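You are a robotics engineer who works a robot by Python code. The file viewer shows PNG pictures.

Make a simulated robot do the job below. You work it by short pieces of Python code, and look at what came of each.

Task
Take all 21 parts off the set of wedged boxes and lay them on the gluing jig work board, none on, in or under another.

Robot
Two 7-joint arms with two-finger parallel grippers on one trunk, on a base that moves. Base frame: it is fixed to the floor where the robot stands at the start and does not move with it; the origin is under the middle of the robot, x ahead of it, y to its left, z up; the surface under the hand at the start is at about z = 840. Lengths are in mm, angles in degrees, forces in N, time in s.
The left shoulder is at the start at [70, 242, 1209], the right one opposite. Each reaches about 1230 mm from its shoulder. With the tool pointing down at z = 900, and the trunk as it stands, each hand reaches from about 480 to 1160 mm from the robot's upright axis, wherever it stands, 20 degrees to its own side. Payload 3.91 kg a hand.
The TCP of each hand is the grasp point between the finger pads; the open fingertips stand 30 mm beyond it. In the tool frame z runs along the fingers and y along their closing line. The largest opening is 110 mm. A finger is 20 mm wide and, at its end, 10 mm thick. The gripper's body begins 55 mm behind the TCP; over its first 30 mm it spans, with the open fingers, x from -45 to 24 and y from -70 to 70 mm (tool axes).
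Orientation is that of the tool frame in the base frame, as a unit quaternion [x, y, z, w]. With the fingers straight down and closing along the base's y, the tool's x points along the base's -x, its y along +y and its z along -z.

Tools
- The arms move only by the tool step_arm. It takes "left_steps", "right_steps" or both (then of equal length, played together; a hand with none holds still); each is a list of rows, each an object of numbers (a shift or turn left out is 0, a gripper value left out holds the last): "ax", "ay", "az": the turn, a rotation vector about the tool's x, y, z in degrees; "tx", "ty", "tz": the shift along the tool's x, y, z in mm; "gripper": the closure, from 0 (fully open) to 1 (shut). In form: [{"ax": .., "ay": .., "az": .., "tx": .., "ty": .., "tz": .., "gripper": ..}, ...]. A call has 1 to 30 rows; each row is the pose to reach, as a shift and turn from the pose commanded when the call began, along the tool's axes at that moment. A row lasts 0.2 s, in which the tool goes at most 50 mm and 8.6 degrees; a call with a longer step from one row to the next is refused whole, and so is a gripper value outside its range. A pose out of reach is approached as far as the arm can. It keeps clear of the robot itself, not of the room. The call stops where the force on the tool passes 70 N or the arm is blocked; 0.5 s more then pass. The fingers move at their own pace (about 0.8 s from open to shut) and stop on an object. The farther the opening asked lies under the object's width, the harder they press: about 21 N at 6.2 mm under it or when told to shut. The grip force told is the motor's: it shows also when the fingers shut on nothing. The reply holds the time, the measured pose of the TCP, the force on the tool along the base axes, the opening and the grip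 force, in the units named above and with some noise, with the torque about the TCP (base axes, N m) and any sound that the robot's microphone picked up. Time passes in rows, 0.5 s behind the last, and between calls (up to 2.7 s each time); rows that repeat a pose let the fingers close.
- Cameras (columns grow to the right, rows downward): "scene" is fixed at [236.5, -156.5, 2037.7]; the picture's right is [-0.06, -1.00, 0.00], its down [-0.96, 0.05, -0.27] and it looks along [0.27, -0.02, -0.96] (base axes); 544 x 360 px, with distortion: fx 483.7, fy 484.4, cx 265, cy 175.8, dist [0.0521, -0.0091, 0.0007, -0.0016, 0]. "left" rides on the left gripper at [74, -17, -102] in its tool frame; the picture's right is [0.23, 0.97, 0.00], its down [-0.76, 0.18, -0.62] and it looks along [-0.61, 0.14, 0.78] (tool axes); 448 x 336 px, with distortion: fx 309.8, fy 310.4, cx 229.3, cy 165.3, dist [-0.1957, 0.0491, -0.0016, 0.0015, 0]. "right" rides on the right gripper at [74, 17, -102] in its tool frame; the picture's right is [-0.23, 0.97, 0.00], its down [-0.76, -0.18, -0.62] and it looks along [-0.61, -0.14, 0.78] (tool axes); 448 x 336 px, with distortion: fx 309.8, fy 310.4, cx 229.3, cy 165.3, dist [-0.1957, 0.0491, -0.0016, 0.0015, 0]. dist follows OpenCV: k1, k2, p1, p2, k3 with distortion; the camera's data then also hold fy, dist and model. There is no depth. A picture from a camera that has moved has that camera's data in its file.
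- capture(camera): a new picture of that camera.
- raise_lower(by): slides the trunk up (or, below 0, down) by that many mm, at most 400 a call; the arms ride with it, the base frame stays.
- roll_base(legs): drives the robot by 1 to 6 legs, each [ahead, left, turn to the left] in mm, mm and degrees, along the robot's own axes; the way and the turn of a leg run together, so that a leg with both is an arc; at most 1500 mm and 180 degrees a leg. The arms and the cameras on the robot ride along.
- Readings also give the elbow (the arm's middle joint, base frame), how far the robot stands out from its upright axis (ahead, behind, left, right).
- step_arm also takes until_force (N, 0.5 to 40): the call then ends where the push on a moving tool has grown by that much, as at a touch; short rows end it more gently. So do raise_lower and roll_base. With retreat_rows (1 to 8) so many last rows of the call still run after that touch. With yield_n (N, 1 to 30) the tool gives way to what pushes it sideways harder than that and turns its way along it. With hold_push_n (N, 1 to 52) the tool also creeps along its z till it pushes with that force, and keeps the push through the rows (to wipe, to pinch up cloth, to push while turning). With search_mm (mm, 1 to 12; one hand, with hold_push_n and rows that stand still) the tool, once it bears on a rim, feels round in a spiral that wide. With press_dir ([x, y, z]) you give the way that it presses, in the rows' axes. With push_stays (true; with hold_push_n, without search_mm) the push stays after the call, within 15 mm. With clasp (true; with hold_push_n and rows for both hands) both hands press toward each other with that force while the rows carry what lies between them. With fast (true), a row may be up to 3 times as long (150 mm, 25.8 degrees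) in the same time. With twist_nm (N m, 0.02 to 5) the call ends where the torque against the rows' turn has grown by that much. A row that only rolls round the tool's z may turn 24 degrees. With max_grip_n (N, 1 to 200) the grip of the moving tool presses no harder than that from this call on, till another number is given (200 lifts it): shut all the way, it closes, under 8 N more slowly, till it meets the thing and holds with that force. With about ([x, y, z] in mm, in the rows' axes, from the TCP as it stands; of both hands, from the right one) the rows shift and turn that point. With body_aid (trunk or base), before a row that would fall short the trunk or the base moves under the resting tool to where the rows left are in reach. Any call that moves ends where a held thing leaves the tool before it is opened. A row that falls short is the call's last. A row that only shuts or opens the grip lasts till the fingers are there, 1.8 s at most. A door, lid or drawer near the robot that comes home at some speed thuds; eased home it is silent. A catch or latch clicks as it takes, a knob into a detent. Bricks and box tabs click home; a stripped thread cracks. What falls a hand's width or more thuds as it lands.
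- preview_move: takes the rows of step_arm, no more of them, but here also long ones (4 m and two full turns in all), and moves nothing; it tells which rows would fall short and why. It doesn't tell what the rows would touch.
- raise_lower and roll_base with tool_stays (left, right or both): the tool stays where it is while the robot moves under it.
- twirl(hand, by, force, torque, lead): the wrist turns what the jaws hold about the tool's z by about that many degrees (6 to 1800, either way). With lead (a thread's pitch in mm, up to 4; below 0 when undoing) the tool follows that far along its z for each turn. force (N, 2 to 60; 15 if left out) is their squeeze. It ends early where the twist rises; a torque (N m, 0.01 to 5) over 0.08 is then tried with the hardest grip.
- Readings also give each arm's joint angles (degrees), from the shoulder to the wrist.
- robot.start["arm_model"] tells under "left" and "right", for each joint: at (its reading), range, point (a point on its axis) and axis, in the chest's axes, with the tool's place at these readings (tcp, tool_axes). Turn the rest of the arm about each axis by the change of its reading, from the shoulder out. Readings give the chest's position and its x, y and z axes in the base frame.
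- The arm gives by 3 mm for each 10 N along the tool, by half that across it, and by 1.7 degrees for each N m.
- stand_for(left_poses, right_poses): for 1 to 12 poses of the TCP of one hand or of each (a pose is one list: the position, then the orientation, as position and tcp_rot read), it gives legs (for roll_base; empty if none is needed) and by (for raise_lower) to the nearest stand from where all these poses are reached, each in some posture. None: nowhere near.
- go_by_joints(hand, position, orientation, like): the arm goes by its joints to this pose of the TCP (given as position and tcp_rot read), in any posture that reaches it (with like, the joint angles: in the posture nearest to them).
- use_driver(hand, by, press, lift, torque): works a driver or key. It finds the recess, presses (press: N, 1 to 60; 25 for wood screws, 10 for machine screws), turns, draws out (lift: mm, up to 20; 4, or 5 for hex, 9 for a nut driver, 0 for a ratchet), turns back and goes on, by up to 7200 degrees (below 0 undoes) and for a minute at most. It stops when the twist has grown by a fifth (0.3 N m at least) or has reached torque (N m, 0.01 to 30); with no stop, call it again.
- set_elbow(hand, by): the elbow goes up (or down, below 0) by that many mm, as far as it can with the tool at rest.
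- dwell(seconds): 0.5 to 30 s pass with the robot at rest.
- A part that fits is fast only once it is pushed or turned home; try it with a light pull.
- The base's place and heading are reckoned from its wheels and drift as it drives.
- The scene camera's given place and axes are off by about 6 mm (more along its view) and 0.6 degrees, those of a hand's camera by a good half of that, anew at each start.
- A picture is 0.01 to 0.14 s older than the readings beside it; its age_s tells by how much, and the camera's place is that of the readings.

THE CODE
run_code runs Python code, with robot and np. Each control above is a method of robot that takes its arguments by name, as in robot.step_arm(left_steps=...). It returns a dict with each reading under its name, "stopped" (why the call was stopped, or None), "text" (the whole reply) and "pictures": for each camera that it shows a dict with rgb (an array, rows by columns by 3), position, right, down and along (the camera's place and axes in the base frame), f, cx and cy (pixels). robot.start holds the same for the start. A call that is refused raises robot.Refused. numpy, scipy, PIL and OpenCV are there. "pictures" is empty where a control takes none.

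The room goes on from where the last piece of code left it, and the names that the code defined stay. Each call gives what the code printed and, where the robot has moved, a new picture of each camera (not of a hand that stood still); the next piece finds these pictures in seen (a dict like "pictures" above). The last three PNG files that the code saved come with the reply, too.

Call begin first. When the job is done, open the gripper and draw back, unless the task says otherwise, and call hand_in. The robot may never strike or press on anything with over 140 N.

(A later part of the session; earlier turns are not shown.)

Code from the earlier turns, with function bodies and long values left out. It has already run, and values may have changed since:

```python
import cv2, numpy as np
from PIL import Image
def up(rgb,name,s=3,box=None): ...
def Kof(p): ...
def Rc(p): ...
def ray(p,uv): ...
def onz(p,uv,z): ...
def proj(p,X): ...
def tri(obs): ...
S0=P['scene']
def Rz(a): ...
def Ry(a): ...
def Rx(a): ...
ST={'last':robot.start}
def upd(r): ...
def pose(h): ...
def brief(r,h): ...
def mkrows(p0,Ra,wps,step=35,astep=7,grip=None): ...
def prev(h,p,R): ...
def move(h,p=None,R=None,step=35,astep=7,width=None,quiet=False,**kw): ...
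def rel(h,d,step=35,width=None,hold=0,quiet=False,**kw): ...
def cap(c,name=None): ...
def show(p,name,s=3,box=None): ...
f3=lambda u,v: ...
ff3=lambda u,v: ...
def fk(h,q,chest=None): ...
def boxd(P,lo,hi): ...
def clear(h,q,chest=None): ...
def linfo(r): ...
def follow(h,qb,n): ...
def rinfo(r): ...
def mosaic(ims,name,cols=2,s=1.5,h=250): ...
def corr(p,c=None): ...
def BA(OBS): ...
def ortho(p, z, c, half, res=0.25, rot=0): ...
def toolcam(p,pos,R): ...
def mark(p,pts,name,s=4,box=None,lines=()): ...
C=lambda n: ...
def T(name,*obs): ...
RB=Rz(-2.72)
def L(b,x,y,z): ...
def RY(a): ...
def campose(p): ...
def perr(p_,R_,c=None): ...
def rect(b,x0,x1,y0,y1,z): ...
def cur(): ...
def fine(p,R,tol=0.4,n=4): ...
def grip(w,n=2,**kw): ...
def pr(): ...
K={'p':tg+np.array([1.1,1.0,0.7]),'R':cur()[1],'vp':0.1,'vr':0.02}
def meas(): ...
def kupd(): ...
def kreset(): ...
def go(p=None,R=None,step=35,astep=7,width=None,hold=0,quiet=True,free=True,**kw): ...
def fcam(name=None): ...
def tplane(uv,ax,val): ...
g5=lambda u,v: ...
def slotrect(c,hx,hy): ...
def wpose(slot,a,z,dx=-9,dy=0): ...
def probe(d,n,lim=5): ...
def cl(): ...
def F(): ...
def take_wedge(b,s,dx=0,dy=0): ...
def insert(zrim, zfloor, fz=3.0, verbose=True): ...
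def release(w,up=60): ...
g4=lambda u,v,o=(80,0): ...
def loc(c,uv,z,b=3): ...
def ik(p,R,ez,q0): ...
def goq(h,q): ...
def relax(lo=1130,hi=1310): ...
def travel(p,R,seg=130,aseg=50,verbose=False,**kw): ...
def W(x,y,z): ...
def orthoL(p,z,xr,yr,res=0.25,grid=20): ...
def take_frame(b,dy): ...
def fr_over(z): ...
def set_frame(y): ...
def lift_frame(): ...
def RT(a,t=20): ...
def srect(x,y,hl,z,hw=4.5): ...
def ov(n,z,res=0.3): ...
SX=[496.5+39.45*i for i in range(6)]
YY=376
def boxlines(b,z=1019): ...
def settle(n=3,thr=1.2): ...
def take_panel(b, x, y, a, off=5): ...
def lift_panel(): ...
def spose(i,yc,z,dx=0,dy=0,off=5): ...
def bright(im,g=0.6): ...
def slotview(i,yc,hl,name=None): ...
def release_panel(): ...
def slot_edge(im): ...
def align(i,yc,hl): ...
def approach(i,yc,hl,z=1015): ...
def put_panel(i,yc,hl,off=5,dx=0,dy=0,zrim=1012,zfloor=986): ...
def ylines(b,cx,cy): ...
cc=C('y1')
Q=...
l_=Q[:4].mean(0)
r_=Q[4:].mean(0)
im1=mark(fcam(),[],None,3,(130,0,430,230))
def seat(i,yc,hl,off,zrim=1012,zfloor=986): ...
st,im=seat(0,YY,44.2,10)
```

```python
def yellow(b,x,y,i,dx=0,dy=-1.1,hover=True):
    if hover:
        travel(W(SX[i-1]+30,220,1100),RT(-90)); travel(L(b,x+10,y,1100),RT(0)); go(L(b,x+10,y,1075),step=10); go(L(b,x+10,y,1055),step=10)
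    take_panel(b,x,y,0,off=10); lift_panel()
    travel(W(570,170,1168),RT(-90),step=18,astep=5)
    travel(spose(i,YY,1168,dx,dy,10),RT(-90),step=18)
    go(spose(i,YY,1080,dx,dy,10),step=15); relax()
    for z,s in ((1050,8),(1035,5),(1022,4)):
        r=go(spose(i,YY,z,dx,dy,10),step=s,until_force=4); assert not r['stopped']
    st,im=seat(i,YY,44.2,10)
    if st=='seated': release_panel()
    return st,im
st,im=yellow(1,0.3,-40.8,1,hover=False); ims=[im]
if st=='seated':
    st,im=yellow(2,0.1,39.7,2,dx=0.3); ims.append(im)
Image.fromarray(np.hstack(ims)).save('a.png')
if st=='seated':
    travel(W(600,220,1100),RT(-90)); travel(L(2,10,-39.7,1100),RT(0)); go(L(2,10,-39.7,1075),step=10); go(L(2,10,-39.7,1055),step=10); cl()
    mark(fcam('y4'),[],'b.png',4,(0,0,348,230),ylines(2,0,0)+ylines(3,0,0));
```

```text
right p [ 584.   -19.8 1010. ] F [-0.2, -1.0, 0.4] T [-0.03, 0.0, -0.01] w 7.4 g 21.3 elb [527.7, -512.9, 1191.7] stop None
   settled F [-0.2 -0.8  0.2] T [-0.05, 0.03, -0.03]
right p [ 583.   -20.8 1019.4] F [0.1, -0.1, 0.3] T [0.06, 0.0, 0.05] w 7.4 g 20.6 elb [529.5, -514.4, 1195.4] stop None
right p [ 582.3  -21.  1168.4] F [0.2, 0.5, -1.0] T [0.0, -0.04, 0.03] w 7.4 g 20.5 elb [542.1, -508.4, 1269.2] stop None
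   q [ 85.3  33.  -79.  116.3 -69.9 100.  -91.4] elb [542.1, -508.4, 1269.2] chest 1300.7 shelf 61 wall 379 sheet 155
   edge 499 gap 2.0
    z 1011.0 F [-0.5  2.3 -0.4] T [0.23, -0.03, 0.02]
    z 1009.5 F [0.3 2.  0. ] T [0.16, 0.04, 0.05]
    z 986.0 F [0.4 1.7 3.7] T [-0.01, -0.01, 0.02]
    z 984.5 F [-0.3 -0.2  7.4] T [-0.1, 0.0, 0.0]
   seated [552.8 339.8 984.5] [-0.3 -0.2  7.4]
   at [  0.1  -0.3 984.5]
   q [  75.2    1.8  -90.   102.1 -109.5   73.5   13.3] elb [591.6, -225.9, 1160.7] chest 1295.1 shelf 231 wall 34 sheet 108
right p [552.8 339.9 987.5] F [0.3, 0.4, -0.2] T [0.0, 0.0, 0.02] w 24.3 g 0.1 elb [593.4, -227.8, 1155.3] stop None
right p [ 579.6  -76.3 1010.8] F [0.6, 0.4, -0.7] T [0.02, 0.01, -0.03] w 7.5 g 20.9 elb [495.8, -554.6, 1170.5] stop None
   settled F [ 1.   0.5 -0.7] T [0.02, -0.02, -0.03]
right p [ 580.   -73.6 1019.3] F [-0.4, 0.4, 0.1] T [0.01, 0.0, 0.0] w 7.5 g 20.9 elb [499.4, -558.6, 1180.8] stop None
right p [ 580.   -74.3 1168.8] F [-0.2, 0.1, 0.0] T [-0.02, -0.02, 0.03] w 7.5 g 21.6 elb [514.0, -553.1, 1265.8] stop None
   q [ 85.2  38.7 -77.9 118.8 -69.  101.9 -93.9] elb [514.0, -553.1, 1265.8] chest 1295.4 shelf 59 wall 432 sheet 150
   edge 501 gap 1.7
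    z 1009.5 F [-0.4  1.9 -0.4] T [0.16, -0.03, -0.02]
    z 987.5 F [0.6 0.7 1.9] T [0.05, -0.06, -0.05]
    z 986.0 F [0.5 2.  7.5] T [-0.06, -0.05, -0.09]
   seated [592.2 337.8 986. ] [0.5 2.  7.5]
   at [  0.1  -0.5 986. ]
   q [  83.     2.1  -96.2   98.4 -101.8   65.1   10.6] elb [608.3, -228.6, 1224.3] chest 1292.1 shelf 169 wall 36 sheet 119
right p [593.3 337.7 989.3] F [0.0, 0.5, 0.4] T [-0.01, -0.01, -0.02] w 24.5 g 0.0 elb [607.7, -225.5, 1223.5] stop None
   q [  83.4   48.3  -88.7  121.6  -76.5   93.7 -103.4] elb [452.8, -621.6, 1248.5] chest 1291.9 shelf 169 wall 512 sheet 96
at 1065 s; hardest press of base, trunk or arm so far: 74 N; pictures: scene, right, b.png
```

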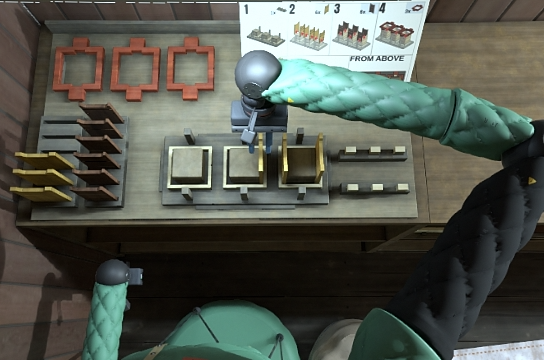

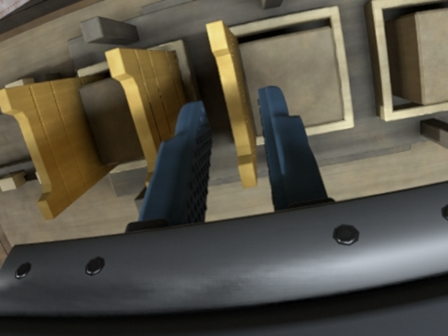

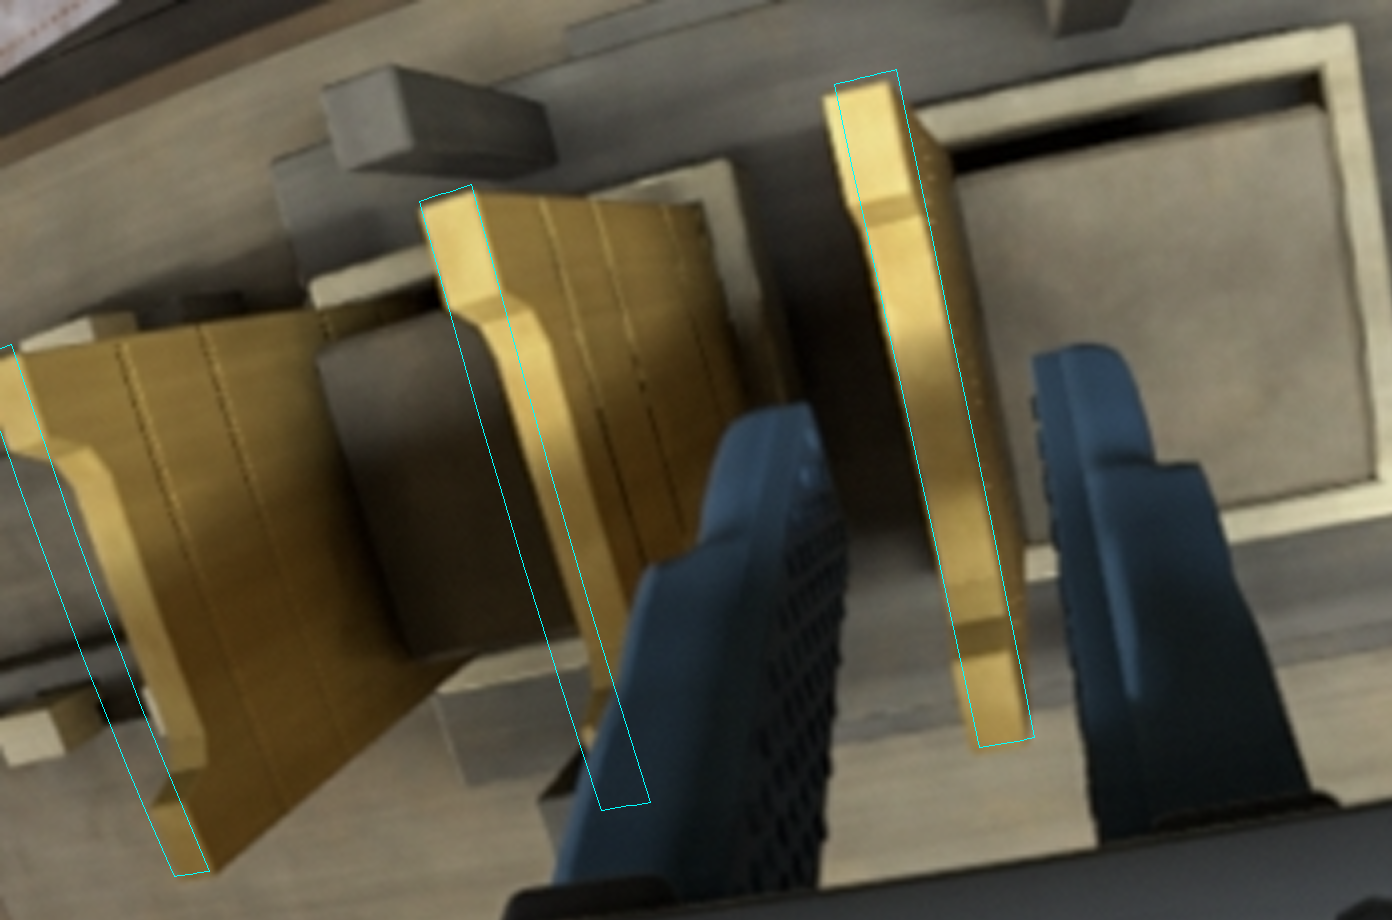

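```python
def yellow(b,x,y,i,dx=0,dy=-0.6,hover=True):
    if hover:
        travel(W(SX[i-1],220,1100),RT(-90)); travel(L(b,x+10,y,1100),RT(0)); go(L(b,x+10,y,1075),step=10); go(L(b,x+10,y,1055),step=10)
    take_panel(b,x,y,0,off=10); lift_panel()
    travel(W(590,150,1168),RT(-90),step=18,astep=5)
    travel(spose(i,YY,1146,dx,dy,10),RT(-90),step=15,seg=90)
    go(spose(i,YY,1080,dx,dy,10),step=12); relax()
    for z,s in ((1050,8),(1035,5),(1022,4)):
        r=go(spose(i,YY,z,dx,dy,10),step=s,until_force=4); assert not r['stopped']
    st,im=seat(i,YY,44.2,10)
    if st=='seated': release_panel()
    return st,im
st,im=yellow(2,0.9,-40.8,3,dx=0.3,hover=False); ims=[im]
if st=='seated':
    st,im=yellow(3,0.7,39.6,4,dx=0.7); ims.append(im)
Image.fromarray(np.hstack(ims)).save('a.png')
if st=='seated':
    travel(W(640,220,1100),RT(-90)); travel(L(3,10,-39.7,1100),RT(0)); go(L(3,10,-39.7,1075),step=10); go(L(3,10,-39.7,1055),step=10); cl()
    mark(fcam('y6'),[],'b.png',4,(0,0,348,230),ylines(3,0,0));
```

```text
right p [ 576.  -157.  1008.4] F [-0.3, 0.4, 0.0] T [0.06, -0.01, -0.03] w 7.8 g 21.5 elb [451.7, -620.0, 1225.6] stop None
   settled F [-0.1 -0.1  1. ] T [0.08, 0.01, -0.05]
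right p [ 576.7 -156.9 1019.5] F [-0.3, -0.3, 0.2] T [0.02, -0.04, -0.01] w 7.8 g 21.4 elb [454.9, -622.7, 1228.3] stop None
right p [ 577.  -156.8 1168.4] F [0.3, -0.3, -0.6] T [0.0, 0.03, 0.0] w 7.8 g 20.8 elb [456.4, -623.8, 1299.9] stop None
   q [  89.9   48.3  -83.3  121.5  -67.   100.2 -101.3] elb [456.4, -623.8, 1299.9] chest 1294.0 shelf 61 wall 515 sheet 148
   edge 494 gap 2.5
   edge 485 gap 2.3
   edge 482 gap 1.7
    z 1011.0 F [0.9 1.3 1.4] T [0.0, -0.02, 0.03]
    z 1002.5 F [ 1.   1.3 -1.1] T [0.12, 0.0, 0.04]
    z 984.5 F [-0.7 -1.4  4.1] T [0.09, 0.03, -0.01]
   seated [633.5 336.1 984.5] [-0.7 -1.4  4.1]
   at [  2.   -0.2 984.5]
   q [  78.5    2.6  -91.    93.9 -103.4   69.     4.4] elb [600.4, -230.2, 1182.4] chest 1291.8 shelf 206 wall 36 sheet 106
right p [634.2 336.6 986. ] F [-0.8, -1.1, -0.4] T [-0.02, 0.0, 0.01] w 24.3 g 0.0 elb [600.4, -230.2, 1182.4] stop None
right p [ 573.6 -211.2 1009.8] F [-0.3, 0.2, -0.4] T [0.03, 0.0, -0.05] w 7.2 g 20.7 elb [406.8, -661.3, 1205.8] stop None
   settled F [-0.9  0.7  0.1] T [0.04, 0.02, 0.0]
right p [ 574.3 -210.2 1019.5] F [0.4, 0.3, -0.4] T [0.0, -0.02, 0.01] w 7.2 g 21.4 elb [406.9, -658.8, 1209.2] stop None
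right p [ 575.  -211.  1168.4] F [0.4, 0.0, -1.2] T [0.02, -0.03, -0.01] w 7.2 g 20.9 elb [421.1, -656.8, 1271.6] stop None
   q [  84.9   53.5  -77.1  122.5  -68.5  104.9 -104.4] elb [421.1, -656.8, 1271.6] chest 1293.6 shelf 59 wall 568 sheet 149
   edge 498 gap 1.5
    z 1009.5 F [ 1.8 -0.1 -1.8] T [-0.02, -0.11, -0.01]
    z 987.5 F [ 1.3  1.4 -0.7] T [0.1, -0.11, -0.05]
    z 986.0 F [0.5 0.7 3.5] T [0.04, -0.04, 0.01]
    z 984.5 F [1.1 0.9 6.5] T [-0.04, -0.04, -0.03]
   seated [672.2 334.1 984.5] [1.1 0.9 6.5]
   at [  1.3  -0.3 984.5]
   q [  75.5    2.3  -86.8   89.5 -104.6   72.3   -1.1] elb [593.4, -230.4, 1159.4] chest 1291.6 shelf 230 wall 35 sheet 103
right p [672.6 334.  987.8] F [-0.4, -0.5, -0.1] T [-0.01, -0.02, 0.02] w 24.3 g 0.1 elb [593.4, -230.4, 1159.4] stop None
   q [  73.    61.8  -76.5  122.9  -79.7  101.9 -114.9] elb [346.1, -703.2, 1216.3] chest 1291.1 shelf 173 wall 648 sheet 95
at 1186 s; hardest press of base, trunk or arm so far: 74 N; pictures: scene, right, b.png
```

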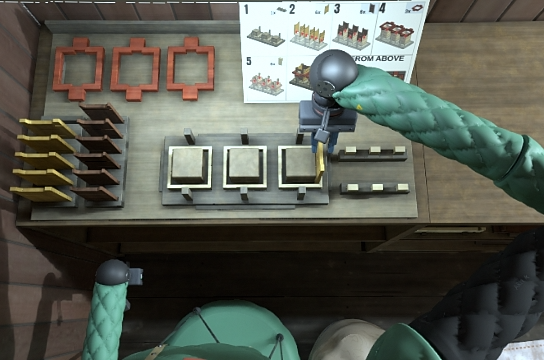

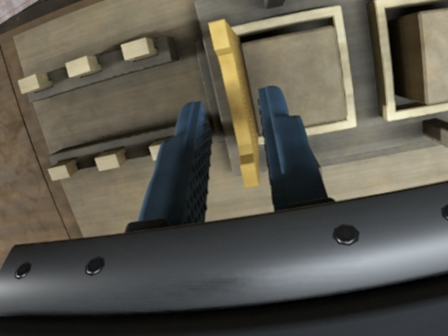

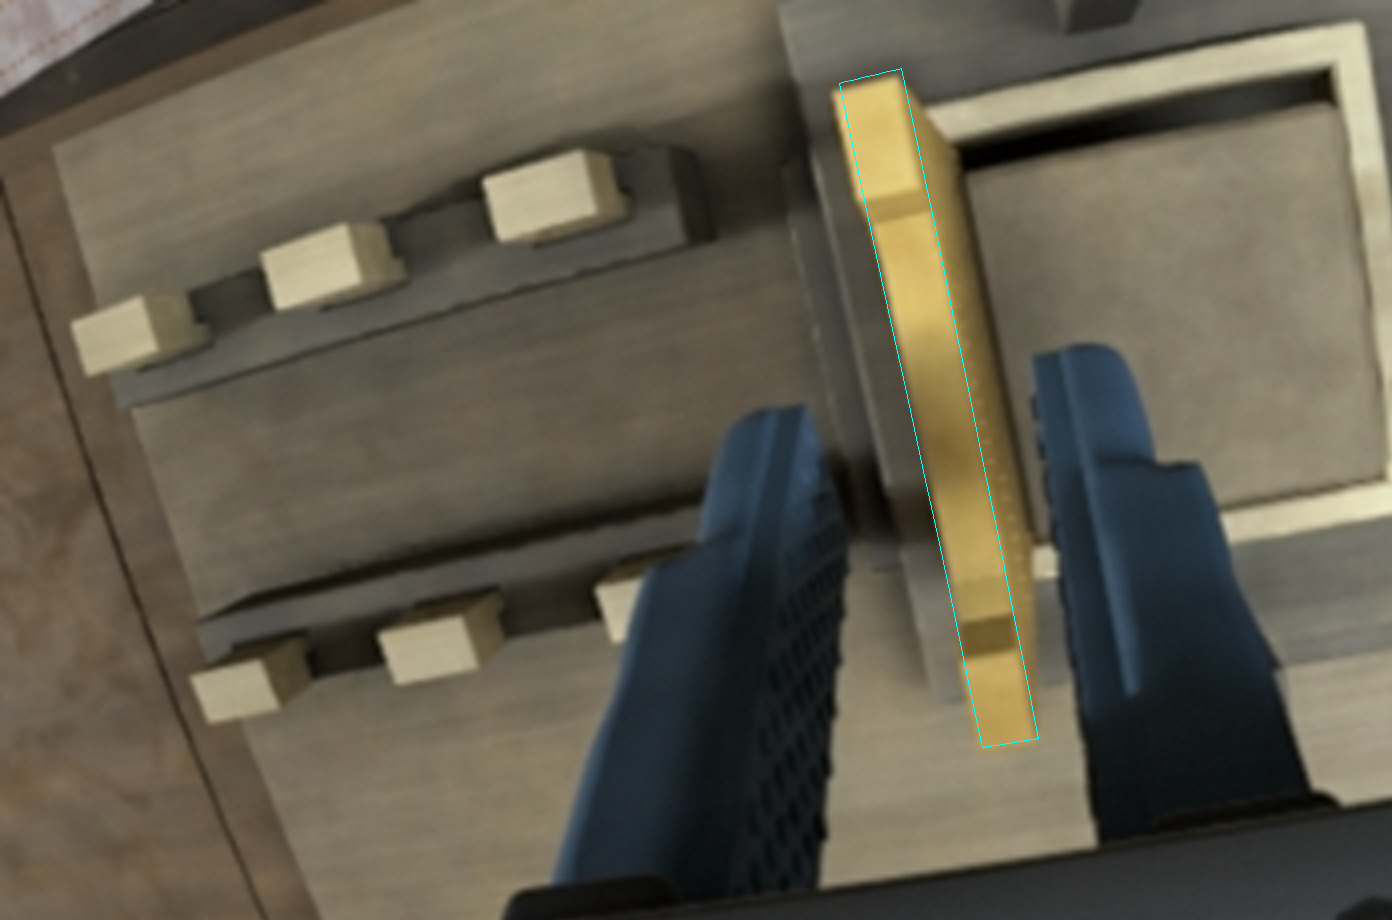

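```python
st,im=yellow(3,0.6,-40.2,5,dx=1.2,dy=-0.5,hover=False)
if st=='seated':
    travel(W(620,300,1110),RT(-90),width=110); c1=fcam('e1')
    travel(W(600,200,1120),RT(-45,10)); travel(W(520,290,1110),RY(0)); c2=fcam('e2')
    travel(W(760,200,1100),RY(0)); c3=fcam('e3')
    travel(W(560,-60,1100),RY(0)); c4=fcam('e4')
    mosaic([bright(c['rgb'],0.75) for c in (c1,c2,c3,c4)],'a.png',s=1.8)
```

```text
right p [ 569.3 -291.2 1009.1] F [1.0, 0.2, -0.3] T [0.03, 0.0, -0.04] w 7.3 g 21.1 elb [342.7, -701.6, 1197.8] stop None
   settled F [-0.6 -0.1  0. ] T [-0.01, 0.03, 0.01]
right p [ 570.1 -290.3 1018.4] F [-0.8, 0.1, -0.3] T [-0.02, 0.0, -0.01] w 7.3 g 21.7 elb [341.4, -699.1, 1200.9] stop None
right p [ 569.5 -291.3 1167.6] F [-0.1, 0.1, -1.1] T [-0.04, -0.02, -0.03] w 7.3 g 20.6 elb [358.2, -702.7, 1267.9] stop None
   q [  81.6   61.6  -73.5  122.8  -69.7  108.  -112. ] elb [358.2, -702.7, 1267.9] chest 1296.0 shelf 60 wall 649 sheet 149
   edge 479 gap 2.8
   edge 472 gap 2.1
   edge 468 gap 1.8
    z 1012.5 F [ 0.2 -0.4  2.6] T [0.01, 0.03, 0.01]
    z 1011.0 F [0.2 1.1 4.8] T [-0.08, 0.02, 0.01]
   rim [ 713.7  332.2 1011. ] [0.2 1.1 4.8]
   at [   3.4   -0.3 1011. ]
   contact at y -56
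   edge 471 gap 1.5
    z 986.0 F [-0.3  0.6  3.7] T [-0.01, 0.0, 0.02]
   seated [713.8 333.  986. ] [-0.3  0.6  3.7]
   at [  3.4   0.5 986. ]
   q [ 79.1   1.8 -90.4  84.1 -99.4  68.   -5.2] elb [601.9, -222.8, 1196.4] chest 1295.9 shelf 198 wall 35 sheet 97
right p [714.3 333.4 987. ] F [-0.3, 0.4, -0.4] T [-0.01, -0.03, -0.01] w 24.3 g 0.2 elb [601.9, -222.8, 1196.4] stop None
at 1253 s; hardest press of base, trunk or arm so far: 74 N; pictures: scene, right, a.png
```

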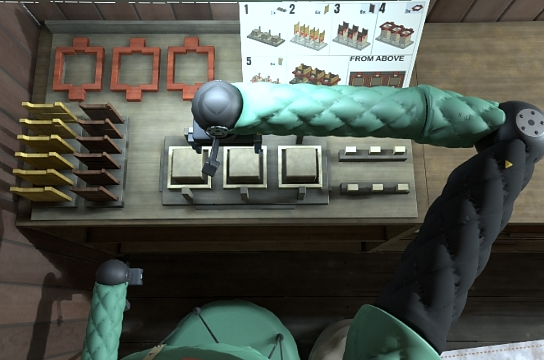

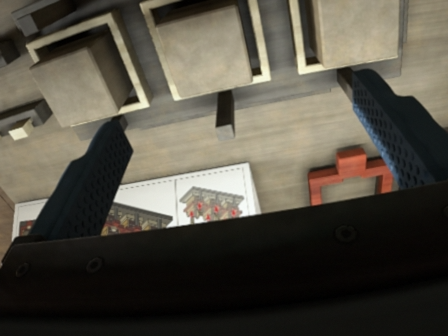

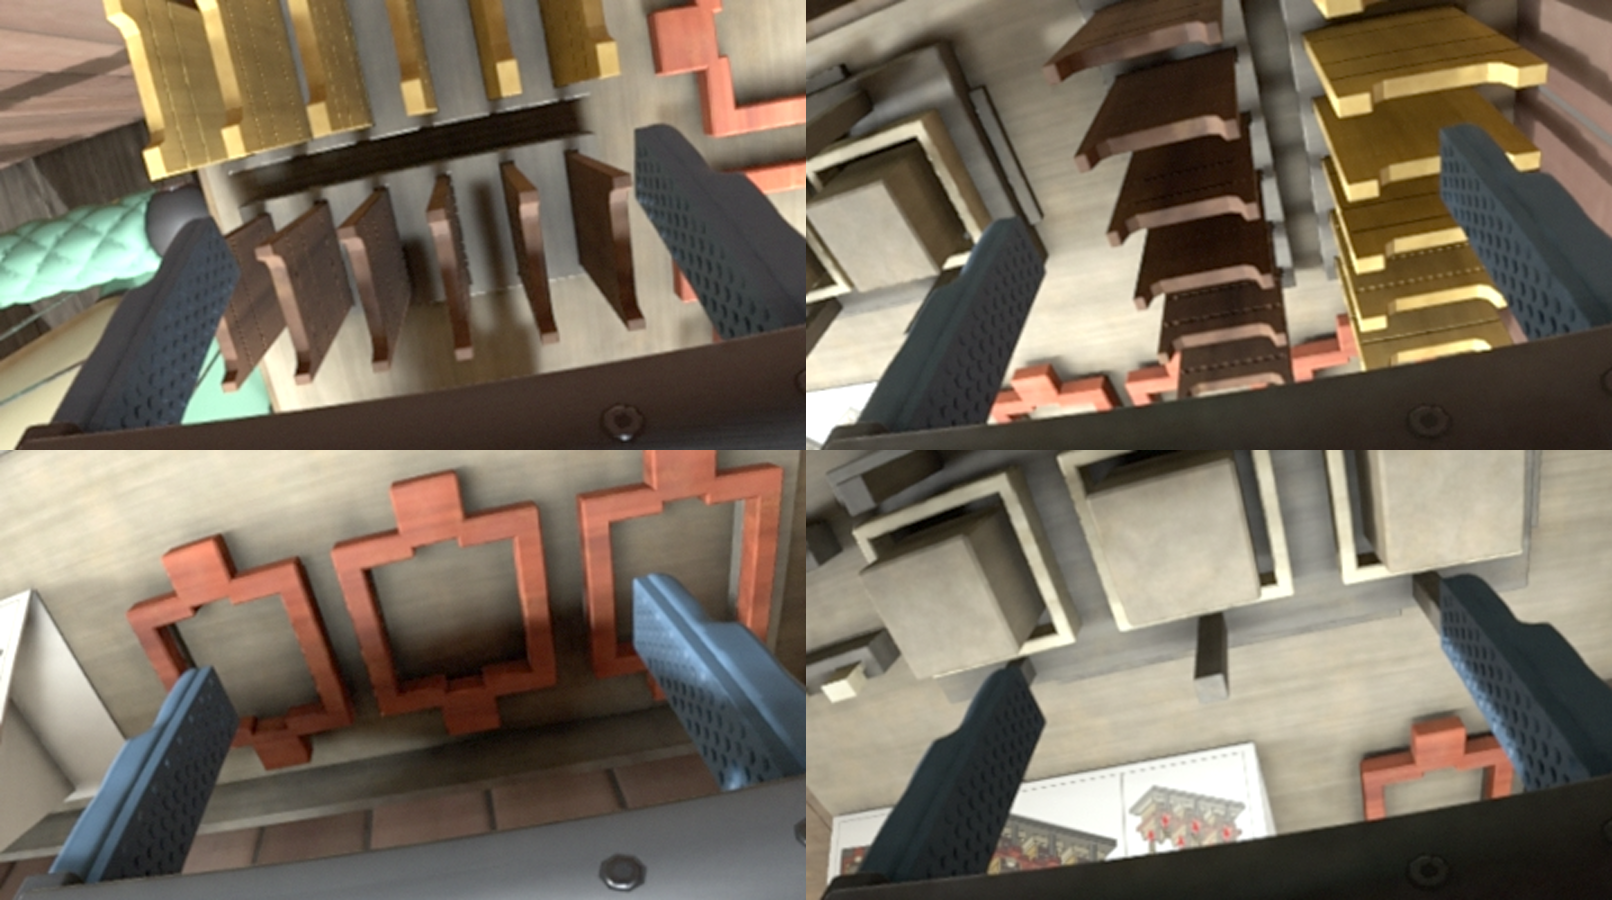

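```python
travel([540,-330,1130],RY(0),width=110); travel([470,-520,1150],RY(0),width=110); cl()
r=upd(robot.step_arm(left_steps=[dict(gripper=0)]*2)); brief(r,'left'); linfo(r)
r=upd(robot.dwell(seconds=3)); print(r['text'])
E=cap('scene'); up(E['rgb'],'a.png',4,(0,0,430,230))
Image.fromarray(cv2.resize(cv2.absdiff(E['rgb'],S0['rgb']),None,fx=3,fy=3)).save('b.png')
```

```text
q [ 138.4   98.2 -128.   133.   -87.7  101.6 -140.1] elb [55.2, -783.8, 1241.8] chest 1293.7 shelf 126 wall 654 sheet 248
left p [344.3 275.5 488.2] F [-0.7, -0.1, -0.5] T [0.02, -0.02, 0.0] w 109.8 g 0.0 elb [-146.3, 295.7, 798.7] stop None
  Lq [-27.5, 6.1, -2.2, 108.0, 0.9, -79.1, 2.7] elb [-146.3, 295.7, 798.7] chest [3.3, -5.5, 1293.7] [531.0, 270.0, 361.0, 874.0] []
time: 1267.0
left_position: [344.3, 275.5, 488.3]
left_tcp_rot: [0.017, 0.999, 0.031, 0.011]
left_contact_force: [-0.6, 0.1, 0.3]
left_mean force: [-0.02, 0.0, 0.0]
left_ft_torque: [0.0, 0.02, 0.02]
left_grip_width: 109.8
left_grasp_force: 0.2
left_joint angles: [-27.5, 6.1, -2.2, 108.0, 0.9, -79.1, 2.7]
left_elbow: [-146.3, 295.7, 798.7]
right_position: [469.9, -521.2, 1150.9]
right_tcp_rot: [0.024, 1.0, 0.001, -0.001]
right_contact_force: [-0.2, 0.7, 0.3]
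right_mean force: [-0.07, 0.13, -0.2]
right_ft_torque: [0.03, 0.0, -0.02]
right_grip_width: 110.1
right_grasp_force: 0.0
right_joint angles: [138.4, 98.2, -127.9, 133.0, -87.7, 101.6, -140.1]
right_elbow: [55.2, -783.8, 1241.8]
trunk travel left (down, up): [-741.0, 199.0]
robot x, y, heading: [1.8, -1.6, 0.1]
stands out: [531.0, 270.0, 361.0, 874.0]
chest position: [3.3, -5.5, 1293.7]
chest axes: [[1.0, -0.0014, -0.0025], [0.0014, 1.0, 0.0034], [0.0025, -0.0034, 1.0]]
hardest press of base, trunk or arm so far: 74 N
stops so far: 2
at 1267 s; hardest press of base, trunk or arm so far: 74 N; pictures: scene, right, left, a.png, b.png
```

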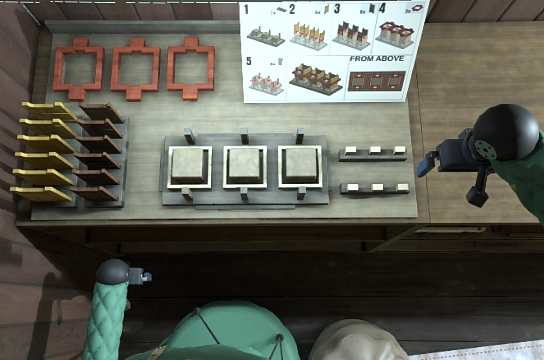

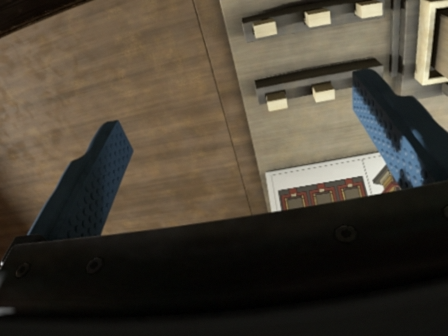

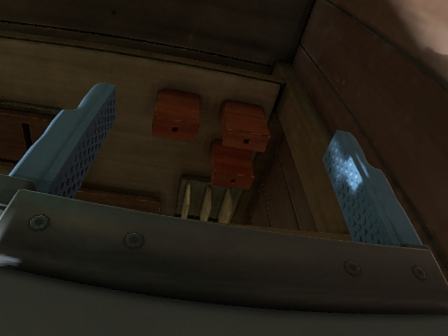

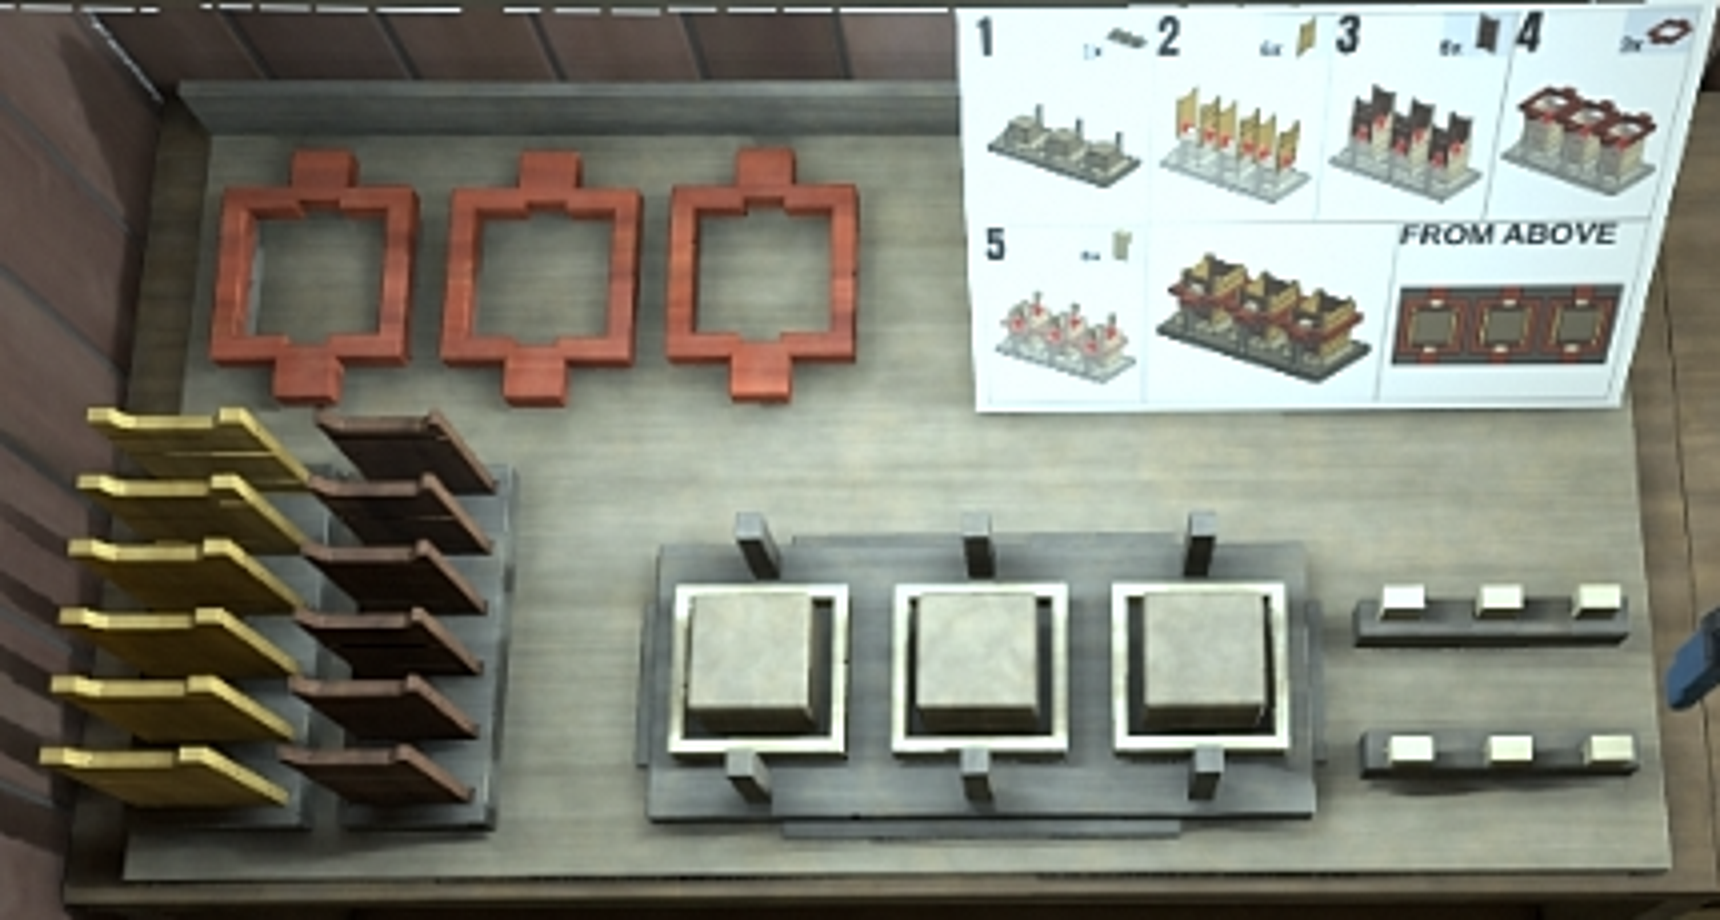

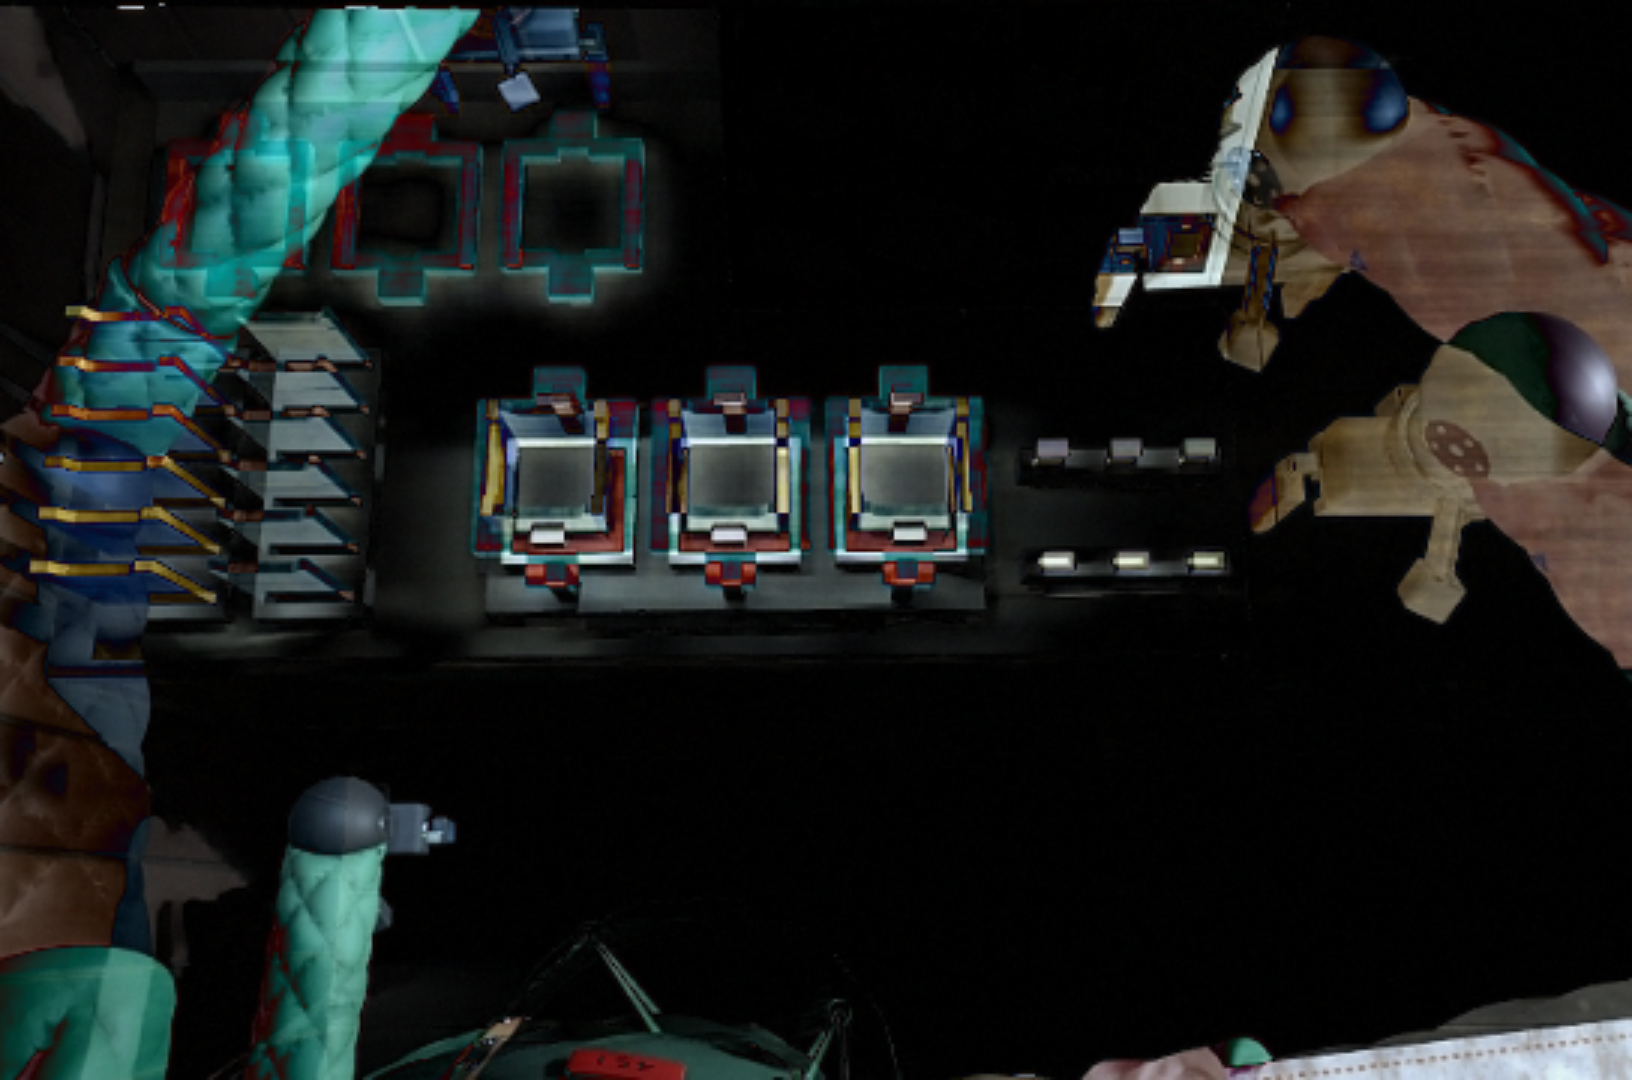

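Request:
hand_in()

```text
Handed in.
```

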